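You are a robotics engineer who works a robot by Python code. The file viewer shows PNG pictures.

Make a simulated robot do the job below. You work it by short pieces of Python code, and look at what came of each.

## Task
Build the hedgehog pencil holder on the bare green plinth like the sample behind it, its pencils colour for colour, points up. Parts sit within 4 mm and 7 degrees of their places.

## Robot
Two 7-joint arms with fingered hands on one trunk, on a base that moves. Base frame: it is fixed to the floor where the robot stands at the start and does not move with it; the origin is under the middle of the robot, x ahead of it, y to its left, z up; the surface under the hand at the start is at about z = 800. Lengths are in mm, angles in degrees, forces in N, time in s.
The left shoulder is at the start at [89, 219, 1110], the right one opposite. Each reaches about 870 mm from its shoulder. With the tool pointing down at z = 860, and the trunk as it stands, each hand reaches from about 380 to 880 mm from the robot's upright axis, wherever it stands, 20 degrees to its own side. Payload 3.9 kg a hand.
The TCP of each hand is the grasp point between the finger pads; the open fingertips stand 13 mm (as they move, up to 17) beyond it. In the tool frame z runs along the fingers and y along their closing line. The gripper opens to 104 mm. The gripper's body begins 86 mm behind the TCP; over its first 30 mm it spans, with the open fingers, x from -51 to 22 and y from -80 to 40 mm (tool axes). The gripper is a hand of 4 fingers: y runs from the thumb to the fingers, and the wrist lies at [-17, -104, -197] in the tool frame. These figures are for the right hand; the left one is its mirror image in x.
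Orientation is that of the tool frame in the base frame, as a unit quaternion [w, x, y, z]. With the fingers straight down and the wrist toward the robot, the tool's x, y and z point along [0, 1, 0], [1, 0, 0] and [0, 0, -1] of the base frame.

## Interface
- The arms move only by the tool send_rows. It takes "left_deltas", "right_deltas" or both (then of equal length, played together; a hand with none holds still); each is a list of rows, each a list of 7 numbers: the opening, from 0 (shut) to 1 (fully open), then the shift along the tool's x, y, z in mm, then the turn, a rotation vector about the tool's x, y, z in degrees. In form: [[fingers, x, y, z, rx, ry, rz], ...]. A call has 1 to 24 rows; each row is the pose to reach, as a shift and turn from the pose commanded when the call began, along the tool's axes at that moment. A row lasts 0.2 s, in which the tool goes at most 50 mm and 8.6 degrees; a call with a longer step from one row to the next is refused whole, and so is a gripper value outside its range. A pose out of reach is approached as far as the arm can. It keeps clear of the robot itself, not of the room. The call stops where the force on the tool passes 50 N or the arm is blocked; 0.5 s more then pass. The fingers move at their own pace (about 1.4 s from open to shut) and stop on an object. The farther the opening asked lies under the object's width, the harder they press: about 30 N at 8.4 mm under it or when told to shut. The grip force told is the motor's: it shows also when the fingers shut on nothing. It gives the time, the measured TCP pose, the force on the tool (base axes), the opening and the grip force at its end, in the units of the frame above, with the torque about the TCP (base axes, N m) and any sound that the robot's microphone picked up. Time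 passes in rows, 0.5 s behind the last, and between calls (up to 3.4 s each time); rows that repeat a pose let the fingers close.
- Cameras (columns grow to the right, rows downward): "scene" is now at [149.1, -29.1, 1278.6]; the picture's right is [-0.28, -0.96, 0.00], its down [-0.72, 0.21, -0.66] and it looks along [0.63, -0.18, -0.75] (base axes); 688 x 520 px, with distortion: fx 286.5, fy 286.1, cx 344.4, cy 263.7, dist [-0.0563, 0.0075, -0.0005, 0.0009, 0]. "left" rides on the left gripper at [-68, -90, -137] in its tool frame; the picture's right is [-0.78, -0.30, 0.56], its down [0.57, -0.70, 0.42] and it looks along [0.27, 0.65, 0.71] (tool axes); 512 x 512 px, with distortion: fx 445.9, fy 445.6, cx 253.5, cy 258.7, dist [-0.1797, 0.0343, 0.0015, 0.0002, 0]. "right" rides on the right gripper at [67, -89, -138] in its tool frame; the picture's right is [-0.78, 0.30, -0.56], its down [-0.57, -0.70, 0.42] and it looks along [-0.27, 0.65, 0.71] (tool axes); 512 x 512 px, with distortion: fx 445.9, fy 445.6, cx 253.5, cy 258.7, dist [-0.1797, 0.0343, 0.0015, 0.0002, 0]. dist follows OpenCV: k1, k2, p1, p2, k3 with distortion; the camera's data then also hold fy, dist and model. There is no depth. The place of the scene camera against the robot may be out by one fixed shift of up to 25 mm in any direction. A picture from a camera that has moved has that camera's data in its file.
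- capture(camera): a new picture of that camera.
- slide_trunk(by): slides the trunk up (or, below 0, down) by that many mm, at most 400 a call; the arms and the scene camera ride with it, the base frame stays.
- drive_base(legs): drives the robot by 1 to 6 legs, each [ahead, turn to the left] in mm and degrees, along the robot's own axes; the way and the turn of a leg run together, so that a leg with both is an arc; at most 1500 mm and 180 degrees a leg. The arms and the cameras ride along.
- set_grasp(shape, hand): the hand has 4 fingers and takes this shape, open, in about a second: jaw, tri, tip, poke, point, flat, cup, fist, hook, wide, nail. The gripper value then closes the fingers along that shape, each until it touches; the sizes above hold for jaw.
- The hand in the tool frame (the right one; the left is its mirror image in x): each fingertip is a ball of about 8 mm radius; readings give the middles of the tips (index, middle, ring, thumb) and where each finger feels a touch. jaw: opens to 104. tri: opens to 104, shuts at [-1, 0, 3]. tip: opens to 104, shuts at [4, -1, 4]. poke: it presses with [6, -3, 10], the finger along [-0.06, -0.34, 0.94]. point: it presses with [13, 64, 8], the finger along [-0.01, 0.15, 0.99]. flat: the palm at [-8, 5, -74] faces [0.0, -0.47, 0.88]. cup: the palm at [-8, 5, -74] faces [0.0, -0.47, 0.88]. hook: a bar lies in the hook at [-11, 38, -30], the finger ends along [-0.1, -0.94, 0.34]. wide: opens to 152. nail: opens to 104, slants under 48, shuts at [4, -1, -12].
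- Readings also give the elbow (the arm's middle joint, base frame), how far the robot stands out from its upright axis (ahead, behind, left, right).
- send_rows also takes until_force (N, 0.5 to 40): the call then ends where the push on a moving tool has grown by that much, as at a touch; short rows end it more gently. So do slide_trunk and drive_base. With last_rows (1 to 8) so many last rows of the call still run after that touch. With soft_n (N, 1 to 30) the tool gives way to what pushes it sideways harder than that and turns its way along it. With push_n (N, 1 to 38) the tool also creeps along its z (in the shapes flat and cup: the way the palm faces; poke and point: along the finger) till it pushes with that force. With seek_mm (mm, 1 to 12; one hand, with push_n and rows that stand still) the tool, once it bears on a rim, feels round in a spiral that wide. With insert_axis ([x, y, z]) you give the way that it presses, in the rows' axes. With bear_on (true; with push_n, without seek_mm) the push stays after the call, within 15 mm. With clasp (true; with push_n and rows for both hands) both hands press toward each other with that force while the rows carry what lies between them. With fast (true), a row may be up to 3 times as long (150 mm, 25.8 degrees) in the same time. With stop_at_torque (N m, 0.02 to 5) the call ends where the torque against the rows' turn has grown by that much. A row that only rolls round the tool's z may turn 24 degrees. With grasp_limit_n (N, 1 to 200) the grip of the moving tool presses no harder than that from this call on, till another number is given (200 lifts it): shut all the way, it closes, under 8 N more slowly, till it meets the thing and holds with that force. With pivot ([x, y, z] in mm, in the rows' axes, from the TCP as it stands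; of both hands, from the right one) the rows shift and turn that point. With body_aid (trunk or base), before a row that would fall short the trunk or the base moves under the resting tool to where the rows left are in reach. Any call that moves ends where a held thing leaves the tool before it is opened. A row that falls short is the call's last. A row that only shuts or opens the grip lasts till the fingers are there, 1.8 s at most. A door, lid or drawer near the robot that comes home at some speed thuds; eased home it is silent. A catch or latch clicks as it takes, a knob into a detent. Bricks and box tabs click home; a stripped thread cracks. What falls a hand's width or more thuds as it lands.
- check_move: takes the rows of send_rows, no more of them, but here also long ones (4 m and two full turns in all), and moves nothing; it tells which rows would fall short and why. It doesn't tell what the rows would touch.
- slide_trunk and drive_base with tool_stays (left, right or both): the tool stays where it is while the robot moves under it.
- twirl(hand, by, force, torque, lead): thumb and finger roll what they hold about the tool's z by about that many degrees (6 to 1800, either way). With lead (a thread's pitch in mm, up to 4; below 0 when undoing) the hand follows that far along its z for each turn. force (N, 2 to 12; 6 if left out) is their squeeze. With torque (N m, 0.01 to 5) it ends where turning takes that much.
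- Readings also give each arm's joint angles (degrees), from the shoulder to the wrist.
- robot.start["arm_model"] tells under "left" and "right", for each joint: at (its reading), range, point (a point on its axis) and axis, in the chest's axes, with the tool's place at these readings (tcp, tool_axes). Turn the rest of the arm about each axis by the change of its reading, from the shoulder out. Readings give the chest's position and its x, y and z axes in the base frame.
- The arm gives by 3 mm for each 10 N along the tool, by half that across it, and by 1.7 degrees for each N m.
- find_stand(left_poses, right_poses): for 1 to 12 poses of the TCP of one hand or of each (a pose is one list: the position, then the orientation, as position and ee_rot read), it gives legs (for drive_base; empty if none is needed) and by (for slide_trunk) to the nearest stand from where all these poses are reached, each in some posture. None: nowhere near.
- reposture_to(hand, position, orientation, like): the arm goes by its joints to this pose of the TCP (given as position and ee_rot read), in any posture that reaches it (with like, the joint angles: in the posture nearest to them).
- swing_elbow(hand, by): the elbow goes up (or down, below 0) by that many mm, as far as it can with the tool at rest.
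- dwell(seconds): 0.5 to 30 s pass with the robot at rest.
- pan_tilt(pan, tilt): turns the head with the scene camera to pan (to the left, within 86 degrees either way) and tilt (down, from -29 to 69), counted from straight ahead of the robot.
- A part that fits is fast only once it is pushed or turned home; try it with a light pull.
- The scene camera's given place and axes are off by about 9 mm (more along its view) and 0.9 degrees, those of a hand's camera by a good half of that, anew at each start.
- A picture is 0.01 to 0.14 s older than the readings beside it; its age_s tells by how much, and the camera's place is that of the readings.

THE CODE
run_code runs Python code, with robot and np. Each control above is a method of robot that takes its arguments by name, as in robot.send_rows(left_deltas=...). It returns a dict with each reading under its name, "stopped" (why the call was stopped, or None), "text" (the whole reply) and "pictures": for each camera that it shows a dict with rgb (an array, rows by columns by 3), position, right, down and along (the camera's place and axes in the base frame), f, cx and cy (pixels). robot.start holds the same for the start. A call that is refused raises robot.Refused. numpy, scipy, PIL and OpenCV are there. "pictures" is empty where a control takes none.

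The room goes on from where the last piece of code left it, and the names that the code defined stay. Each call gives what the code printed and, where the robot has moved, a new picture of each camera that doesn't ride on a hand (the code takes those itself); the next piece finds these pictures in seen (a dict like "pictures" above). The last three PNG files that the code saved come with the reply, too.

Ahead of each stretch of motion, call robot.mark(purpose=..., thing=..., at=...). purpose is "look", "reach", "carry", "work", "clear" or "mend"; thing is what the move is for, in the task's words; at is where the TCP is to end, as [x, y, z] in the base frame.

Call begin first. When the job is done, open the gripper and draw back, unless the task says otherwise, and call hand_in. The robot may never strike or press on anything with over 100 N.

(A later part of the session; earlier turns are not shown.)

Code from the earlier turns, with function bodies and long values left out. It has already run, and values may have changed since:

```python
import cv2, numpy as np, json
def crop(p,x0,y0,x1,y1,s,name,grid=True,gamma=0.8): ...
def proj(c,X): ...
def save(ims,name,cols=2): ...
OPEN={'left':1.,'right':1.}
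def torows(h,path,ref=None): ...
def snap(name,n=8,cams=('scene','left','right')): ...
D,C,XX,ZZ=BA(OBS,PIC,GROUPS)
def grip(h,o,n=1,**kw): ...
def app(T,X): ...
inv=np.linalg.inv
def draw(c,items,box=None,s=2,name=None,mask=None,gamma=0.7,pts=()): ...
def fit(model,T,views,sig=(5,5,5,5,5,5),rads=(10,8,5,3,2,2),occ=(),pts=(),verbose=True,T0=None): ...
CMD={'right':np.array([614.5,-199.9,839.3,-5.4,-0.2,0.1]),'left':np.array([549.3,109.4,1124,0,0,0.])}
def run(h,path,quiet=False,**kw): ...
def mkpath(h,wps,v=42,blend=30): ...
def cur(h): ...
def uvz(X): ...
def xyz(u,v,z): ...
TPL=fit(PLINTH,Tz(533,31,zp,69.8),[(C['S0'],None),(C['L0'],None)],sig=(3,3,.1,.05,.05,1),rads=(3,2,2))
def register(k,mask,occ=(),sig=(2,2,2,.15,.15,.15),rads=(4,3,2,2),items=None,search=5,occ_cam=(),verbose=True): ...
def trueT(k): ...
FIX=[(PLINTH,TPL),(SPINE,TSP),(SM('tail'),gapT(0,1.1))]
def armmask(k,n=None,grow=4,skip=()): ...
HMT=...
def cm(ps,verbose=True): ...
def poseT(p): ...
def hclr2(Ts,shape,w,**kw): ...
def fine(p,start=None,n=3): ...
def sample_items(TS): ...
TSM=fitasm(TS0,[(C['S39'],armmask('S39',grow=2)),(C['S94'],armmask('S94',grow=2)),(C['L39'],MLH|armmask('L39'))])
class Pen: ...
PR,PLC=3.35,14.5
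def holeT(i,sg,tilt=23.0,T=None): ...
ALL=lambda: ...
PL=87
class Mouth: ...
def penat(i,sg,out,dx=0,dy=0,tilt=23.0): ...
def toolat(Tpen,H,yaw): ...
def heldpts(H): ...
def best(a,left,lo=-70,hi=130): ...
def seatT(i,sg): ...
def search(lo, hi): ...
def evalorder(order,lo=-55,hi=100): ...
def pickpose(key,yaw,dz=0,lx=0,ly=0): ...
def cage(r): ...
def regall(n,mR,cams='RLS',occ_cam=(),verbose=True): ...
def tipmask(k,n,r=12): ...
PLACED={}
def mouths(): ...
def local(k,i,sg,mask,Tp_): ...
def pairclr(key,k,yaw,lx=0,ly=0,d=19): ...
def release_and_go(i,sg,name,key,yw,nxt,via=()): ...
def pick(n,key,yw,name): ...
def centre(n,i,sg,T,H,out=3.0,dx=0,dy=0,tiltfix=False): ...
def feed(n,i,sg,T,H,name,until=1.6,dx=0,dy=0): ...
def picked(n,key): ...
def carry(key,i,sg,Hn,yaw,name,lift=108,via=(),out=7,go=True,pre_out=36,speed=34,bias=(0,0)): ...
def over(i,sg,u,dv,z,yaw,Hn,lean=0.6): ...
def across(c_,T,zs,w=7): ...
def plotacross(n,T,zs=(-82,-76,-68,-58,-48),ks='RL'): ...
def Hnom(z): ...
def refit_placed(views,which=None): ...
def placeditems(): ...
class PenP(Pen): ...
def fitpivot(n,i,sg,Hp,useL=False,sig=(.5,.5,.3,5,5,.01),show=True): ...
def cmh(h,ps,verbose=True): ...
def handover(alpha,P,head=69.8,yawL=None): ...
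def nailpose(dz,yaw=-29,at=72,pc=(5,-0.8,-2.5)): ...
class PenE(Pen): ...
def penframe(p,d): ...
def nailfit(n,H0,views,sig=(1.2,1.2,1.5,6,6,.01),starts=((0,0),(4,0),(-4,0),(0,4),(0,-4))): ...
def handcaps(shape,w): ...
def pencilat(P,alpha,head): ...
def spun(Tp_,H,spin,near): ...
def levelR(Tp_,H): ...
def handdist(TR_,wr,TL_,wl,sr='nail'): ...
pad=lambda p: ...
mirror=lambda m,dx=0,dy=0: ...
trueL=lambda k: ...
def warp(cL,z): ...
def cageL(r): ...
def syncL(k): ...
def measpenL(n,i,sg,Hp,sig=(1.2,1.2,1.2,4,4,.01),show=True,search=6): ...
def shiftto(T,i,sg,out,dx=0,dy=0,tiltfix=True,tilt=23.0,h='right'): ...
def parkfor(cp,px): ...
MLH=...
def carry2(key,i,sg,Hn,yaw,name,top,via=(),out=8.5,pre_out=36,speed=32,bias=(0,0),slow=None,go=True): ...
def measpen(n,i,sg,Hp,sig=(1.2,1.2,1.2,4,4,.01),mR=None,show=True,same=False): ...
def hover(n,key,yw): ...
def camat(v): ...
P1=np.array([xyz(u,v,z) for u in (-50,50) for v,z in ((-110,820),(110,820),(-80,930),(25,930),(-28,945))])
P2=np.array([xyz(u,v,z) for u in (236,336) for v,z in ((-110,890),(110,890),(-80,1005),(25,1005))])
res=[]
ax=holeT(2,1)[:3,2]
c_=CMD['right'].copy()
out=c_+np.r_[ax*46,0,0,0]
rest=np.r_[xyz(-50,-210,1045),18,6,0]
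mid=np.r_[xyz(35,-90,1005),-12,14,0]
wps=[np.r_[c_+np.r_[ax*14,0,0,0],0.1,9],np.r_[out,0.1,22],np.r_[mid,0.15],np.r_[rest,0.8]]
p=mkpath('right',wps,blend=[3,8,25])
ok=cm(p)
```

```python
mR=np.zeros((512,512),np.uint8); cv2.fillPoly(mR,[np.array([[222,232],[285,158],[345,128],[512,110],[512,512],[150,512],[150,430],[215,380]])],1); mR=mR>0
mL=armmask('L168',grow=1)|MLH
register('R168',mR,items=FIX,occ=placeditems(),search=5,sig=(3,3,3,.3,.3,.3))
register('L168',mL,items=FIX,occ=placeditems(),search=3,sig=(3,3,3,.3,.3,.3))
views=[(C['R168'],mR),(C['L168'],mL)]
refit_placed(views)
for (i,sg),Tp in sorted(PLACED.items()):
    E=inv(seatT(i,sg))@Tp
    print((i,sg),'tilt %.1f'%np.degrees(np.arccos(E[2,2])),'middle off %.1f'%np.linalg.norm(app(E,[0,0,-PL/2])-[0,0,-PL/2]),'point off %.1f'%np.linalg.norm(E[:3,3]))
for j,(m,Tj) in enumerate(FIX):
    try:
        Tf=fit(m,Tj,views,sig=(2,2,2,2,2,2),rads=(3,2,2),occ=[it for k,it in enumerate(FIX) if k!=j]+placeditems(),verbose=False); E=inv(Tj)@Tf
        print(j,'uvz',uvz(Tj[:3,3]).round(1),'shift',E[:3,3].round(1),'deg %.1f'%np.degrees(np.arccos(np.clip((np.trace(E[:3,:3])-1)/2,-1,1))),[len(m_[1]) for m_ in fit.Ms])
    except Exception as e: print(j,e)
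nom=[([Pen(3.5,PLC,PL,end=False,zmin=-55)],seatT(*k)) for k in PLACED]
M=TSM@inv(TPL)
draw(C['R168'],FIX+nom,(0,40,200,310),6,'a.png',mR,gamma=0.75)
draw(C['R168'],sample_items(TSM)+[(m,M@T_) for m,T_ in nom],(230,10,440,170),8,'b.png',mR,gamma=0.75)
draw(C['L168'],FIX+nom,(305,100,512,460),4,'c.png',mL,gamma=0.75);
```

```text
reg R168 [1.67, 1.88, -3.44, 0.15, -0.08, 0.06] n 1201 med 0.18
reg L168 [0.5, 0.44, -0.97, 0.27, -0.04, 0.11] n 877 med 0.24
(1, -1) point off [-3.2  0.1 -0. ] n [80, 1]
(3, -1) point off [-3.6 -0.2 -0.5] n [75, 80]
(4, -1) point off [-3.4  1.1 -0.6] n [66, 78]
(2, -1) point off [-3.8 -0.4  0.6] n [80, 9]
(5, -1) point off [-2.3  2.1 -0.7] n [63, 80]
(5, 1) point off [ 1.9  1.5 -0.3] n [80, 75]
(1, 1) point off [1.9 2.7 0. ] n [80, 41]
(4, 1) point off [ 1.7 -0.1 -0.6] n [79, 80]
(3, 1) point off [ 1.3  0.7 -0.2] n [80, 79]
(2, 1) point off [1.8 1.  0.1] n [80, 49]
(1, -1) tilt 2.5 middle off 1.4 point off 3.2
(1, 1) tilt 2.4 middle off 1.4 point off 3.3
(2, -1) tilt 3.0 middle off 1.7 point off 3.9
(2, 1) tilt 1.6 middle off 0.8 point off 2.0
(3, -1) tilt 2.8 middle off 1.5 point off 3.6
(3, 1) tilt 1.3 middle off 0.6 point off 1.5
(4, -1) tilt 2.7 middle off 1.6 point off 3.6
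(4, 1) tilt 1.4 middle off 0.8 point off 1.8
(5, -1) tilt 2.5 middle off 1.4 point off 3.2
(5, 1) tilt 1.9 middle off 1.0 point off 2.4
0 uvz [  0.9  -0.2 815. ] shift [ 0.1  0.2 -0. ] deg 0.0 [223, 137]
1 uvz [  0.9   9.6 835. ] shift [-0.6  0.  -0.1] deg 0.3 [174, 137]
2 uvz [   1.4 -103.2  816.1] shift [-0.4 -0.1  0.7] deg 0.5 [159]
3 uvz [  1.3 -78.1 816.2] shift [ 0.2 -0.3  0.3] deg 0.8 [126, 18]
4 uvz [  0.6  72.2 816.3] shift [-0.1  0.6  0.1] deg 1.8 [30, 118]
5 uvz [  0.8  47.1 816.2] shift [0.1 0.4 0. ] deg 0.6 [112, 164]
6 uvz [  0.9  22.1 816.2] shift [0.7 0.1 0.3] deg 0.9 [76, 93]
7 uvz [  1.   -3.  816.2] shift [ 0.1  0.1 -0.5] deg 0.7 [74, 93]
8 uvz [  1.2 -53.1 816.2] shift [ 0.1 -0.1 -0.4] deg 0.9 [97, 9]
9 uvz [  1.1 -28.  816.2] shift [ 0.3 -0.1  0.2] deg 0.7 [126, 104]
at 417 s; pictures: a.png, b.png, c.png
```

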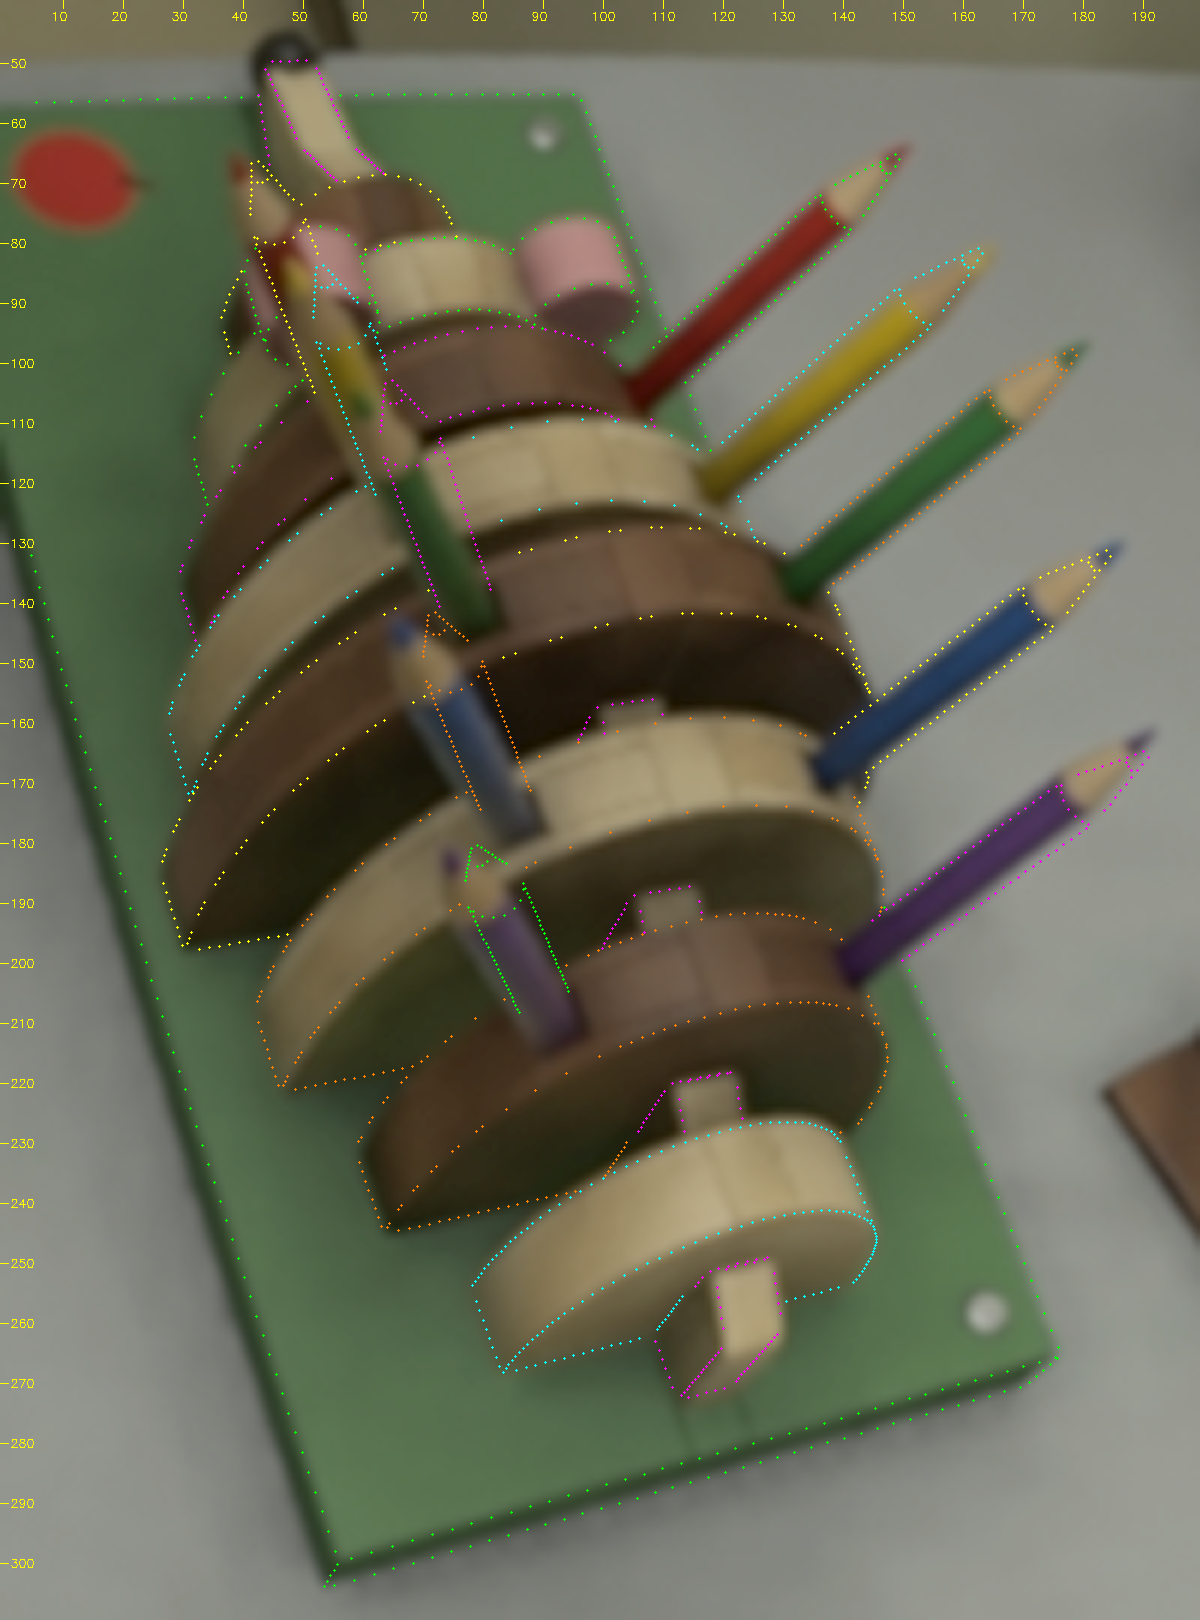

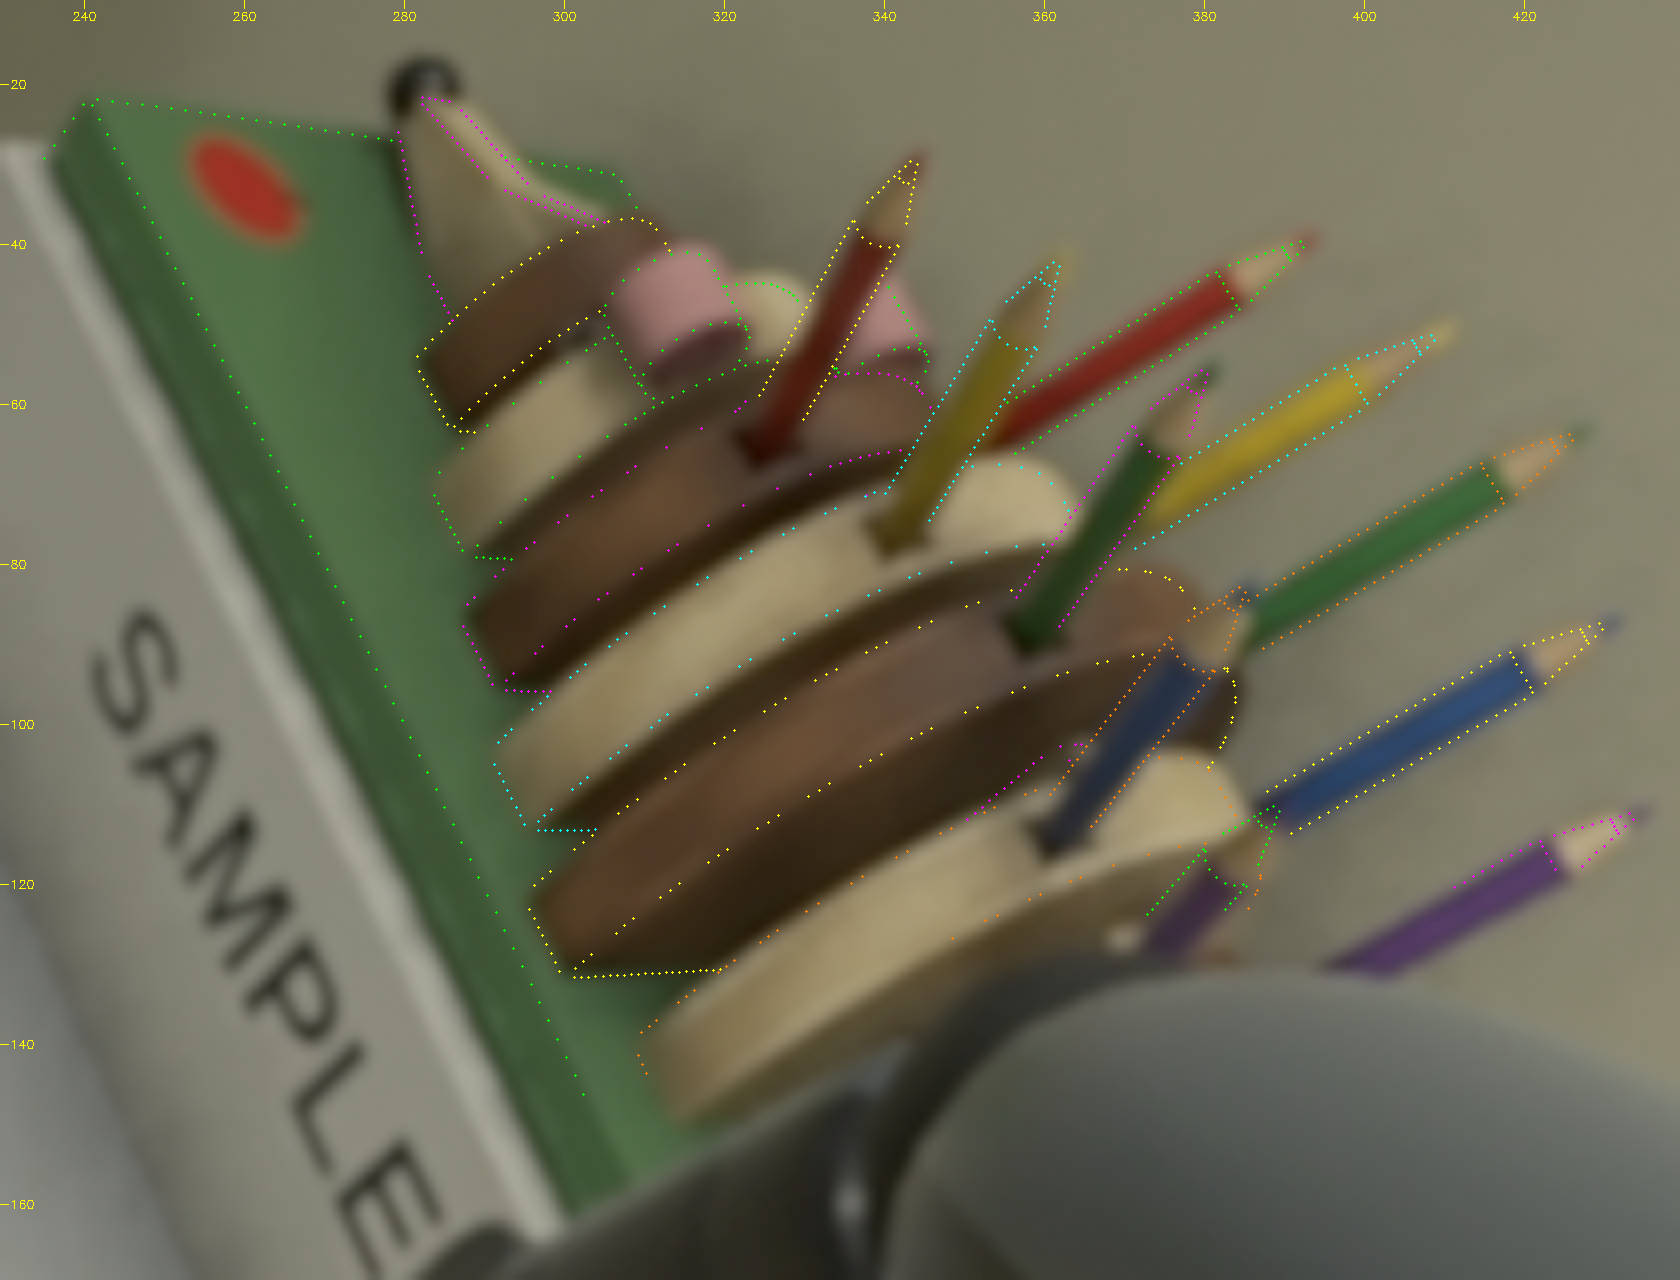

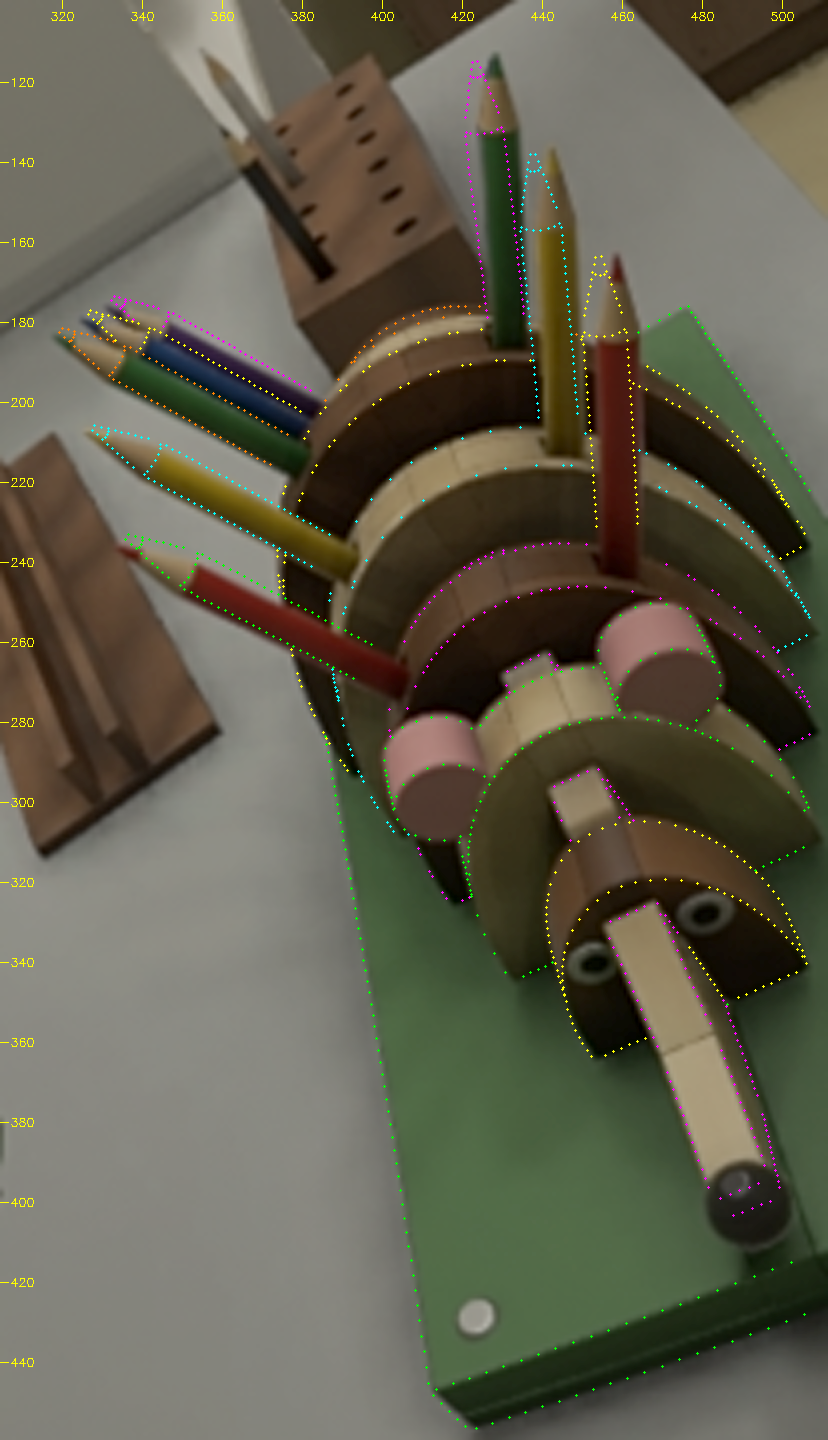

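```python
print(CMD['left'],cur('left'))
e=CMD['left'].copy(); e[:3]=xyz(0,235,1015)
p=mkpath('left',[np.r_[e,0.8,22]])
t=robot.check_move(left_deltas=torows('left',p,CMD['left']))['text']; print(len(p),t[:200])
if 'every row is in reach' in t:
    robot.mark(purpose='clear',thing='hedgehog pencil holder',at=e[:3].tolist())
    r=run('left',p)
    snap(169)
    print(np.abs(C['R169']['rgb'].astype(float)-C['R168']['rgb'])[40:310,0:200].mean())
    save([crop(C['R169']['rgb'],0,0,450,450,2,'tmp0.jpg',gamma=0.75),crop(C['L169']['rgb'],62,0,512,450,2,'tmp0.jpg',gamma=0.75)],'a.png',2)
```

```text
[640.3 179.  976.9 -97.2 -24.    0. ] [639.1 179.5 975.8 -97.6 -23.9   0.4]
5 every row is in reach
left fingertips at the last pose, as now bent (base frame): [[604.0, 239.0, 1015.0], [623.0, 238.0, 1016.0], [647.0, 276.0, 1060.0], [615.0, 263.0, 1005.0]]
t 418.2 stop: None | left [611.75, 251.39, 1014.01, -97.51, -23.84, 0.41] F [0.0, 0.7, -0.1] T [-0.02, -0.01, -0.03] open 74.0 grip 0.1 {}
   err [-1.47, -0.84, -0.99, -0.29, 0.17, 0.41]
6.035462962962963
at 418 s; pictures: scene, a.png
```

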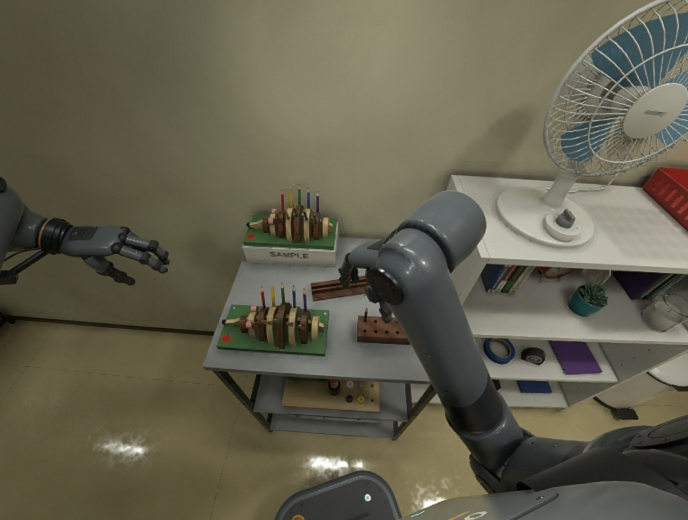

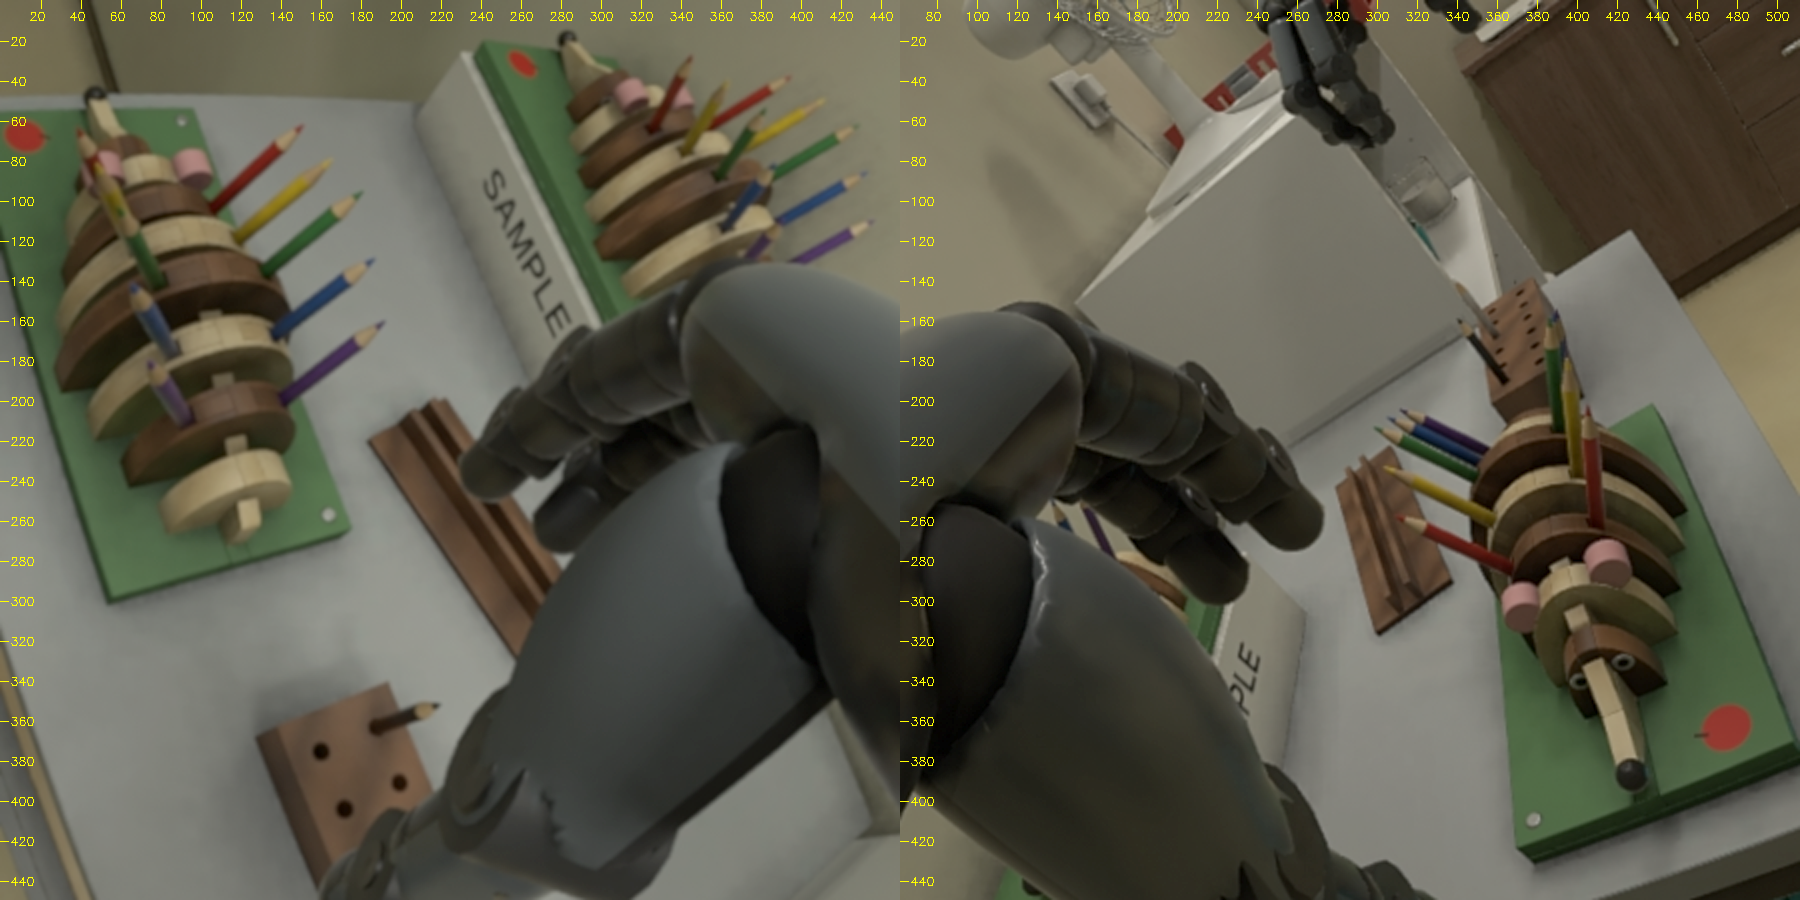

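Request:
hand_in()

```text
Handed in.
```

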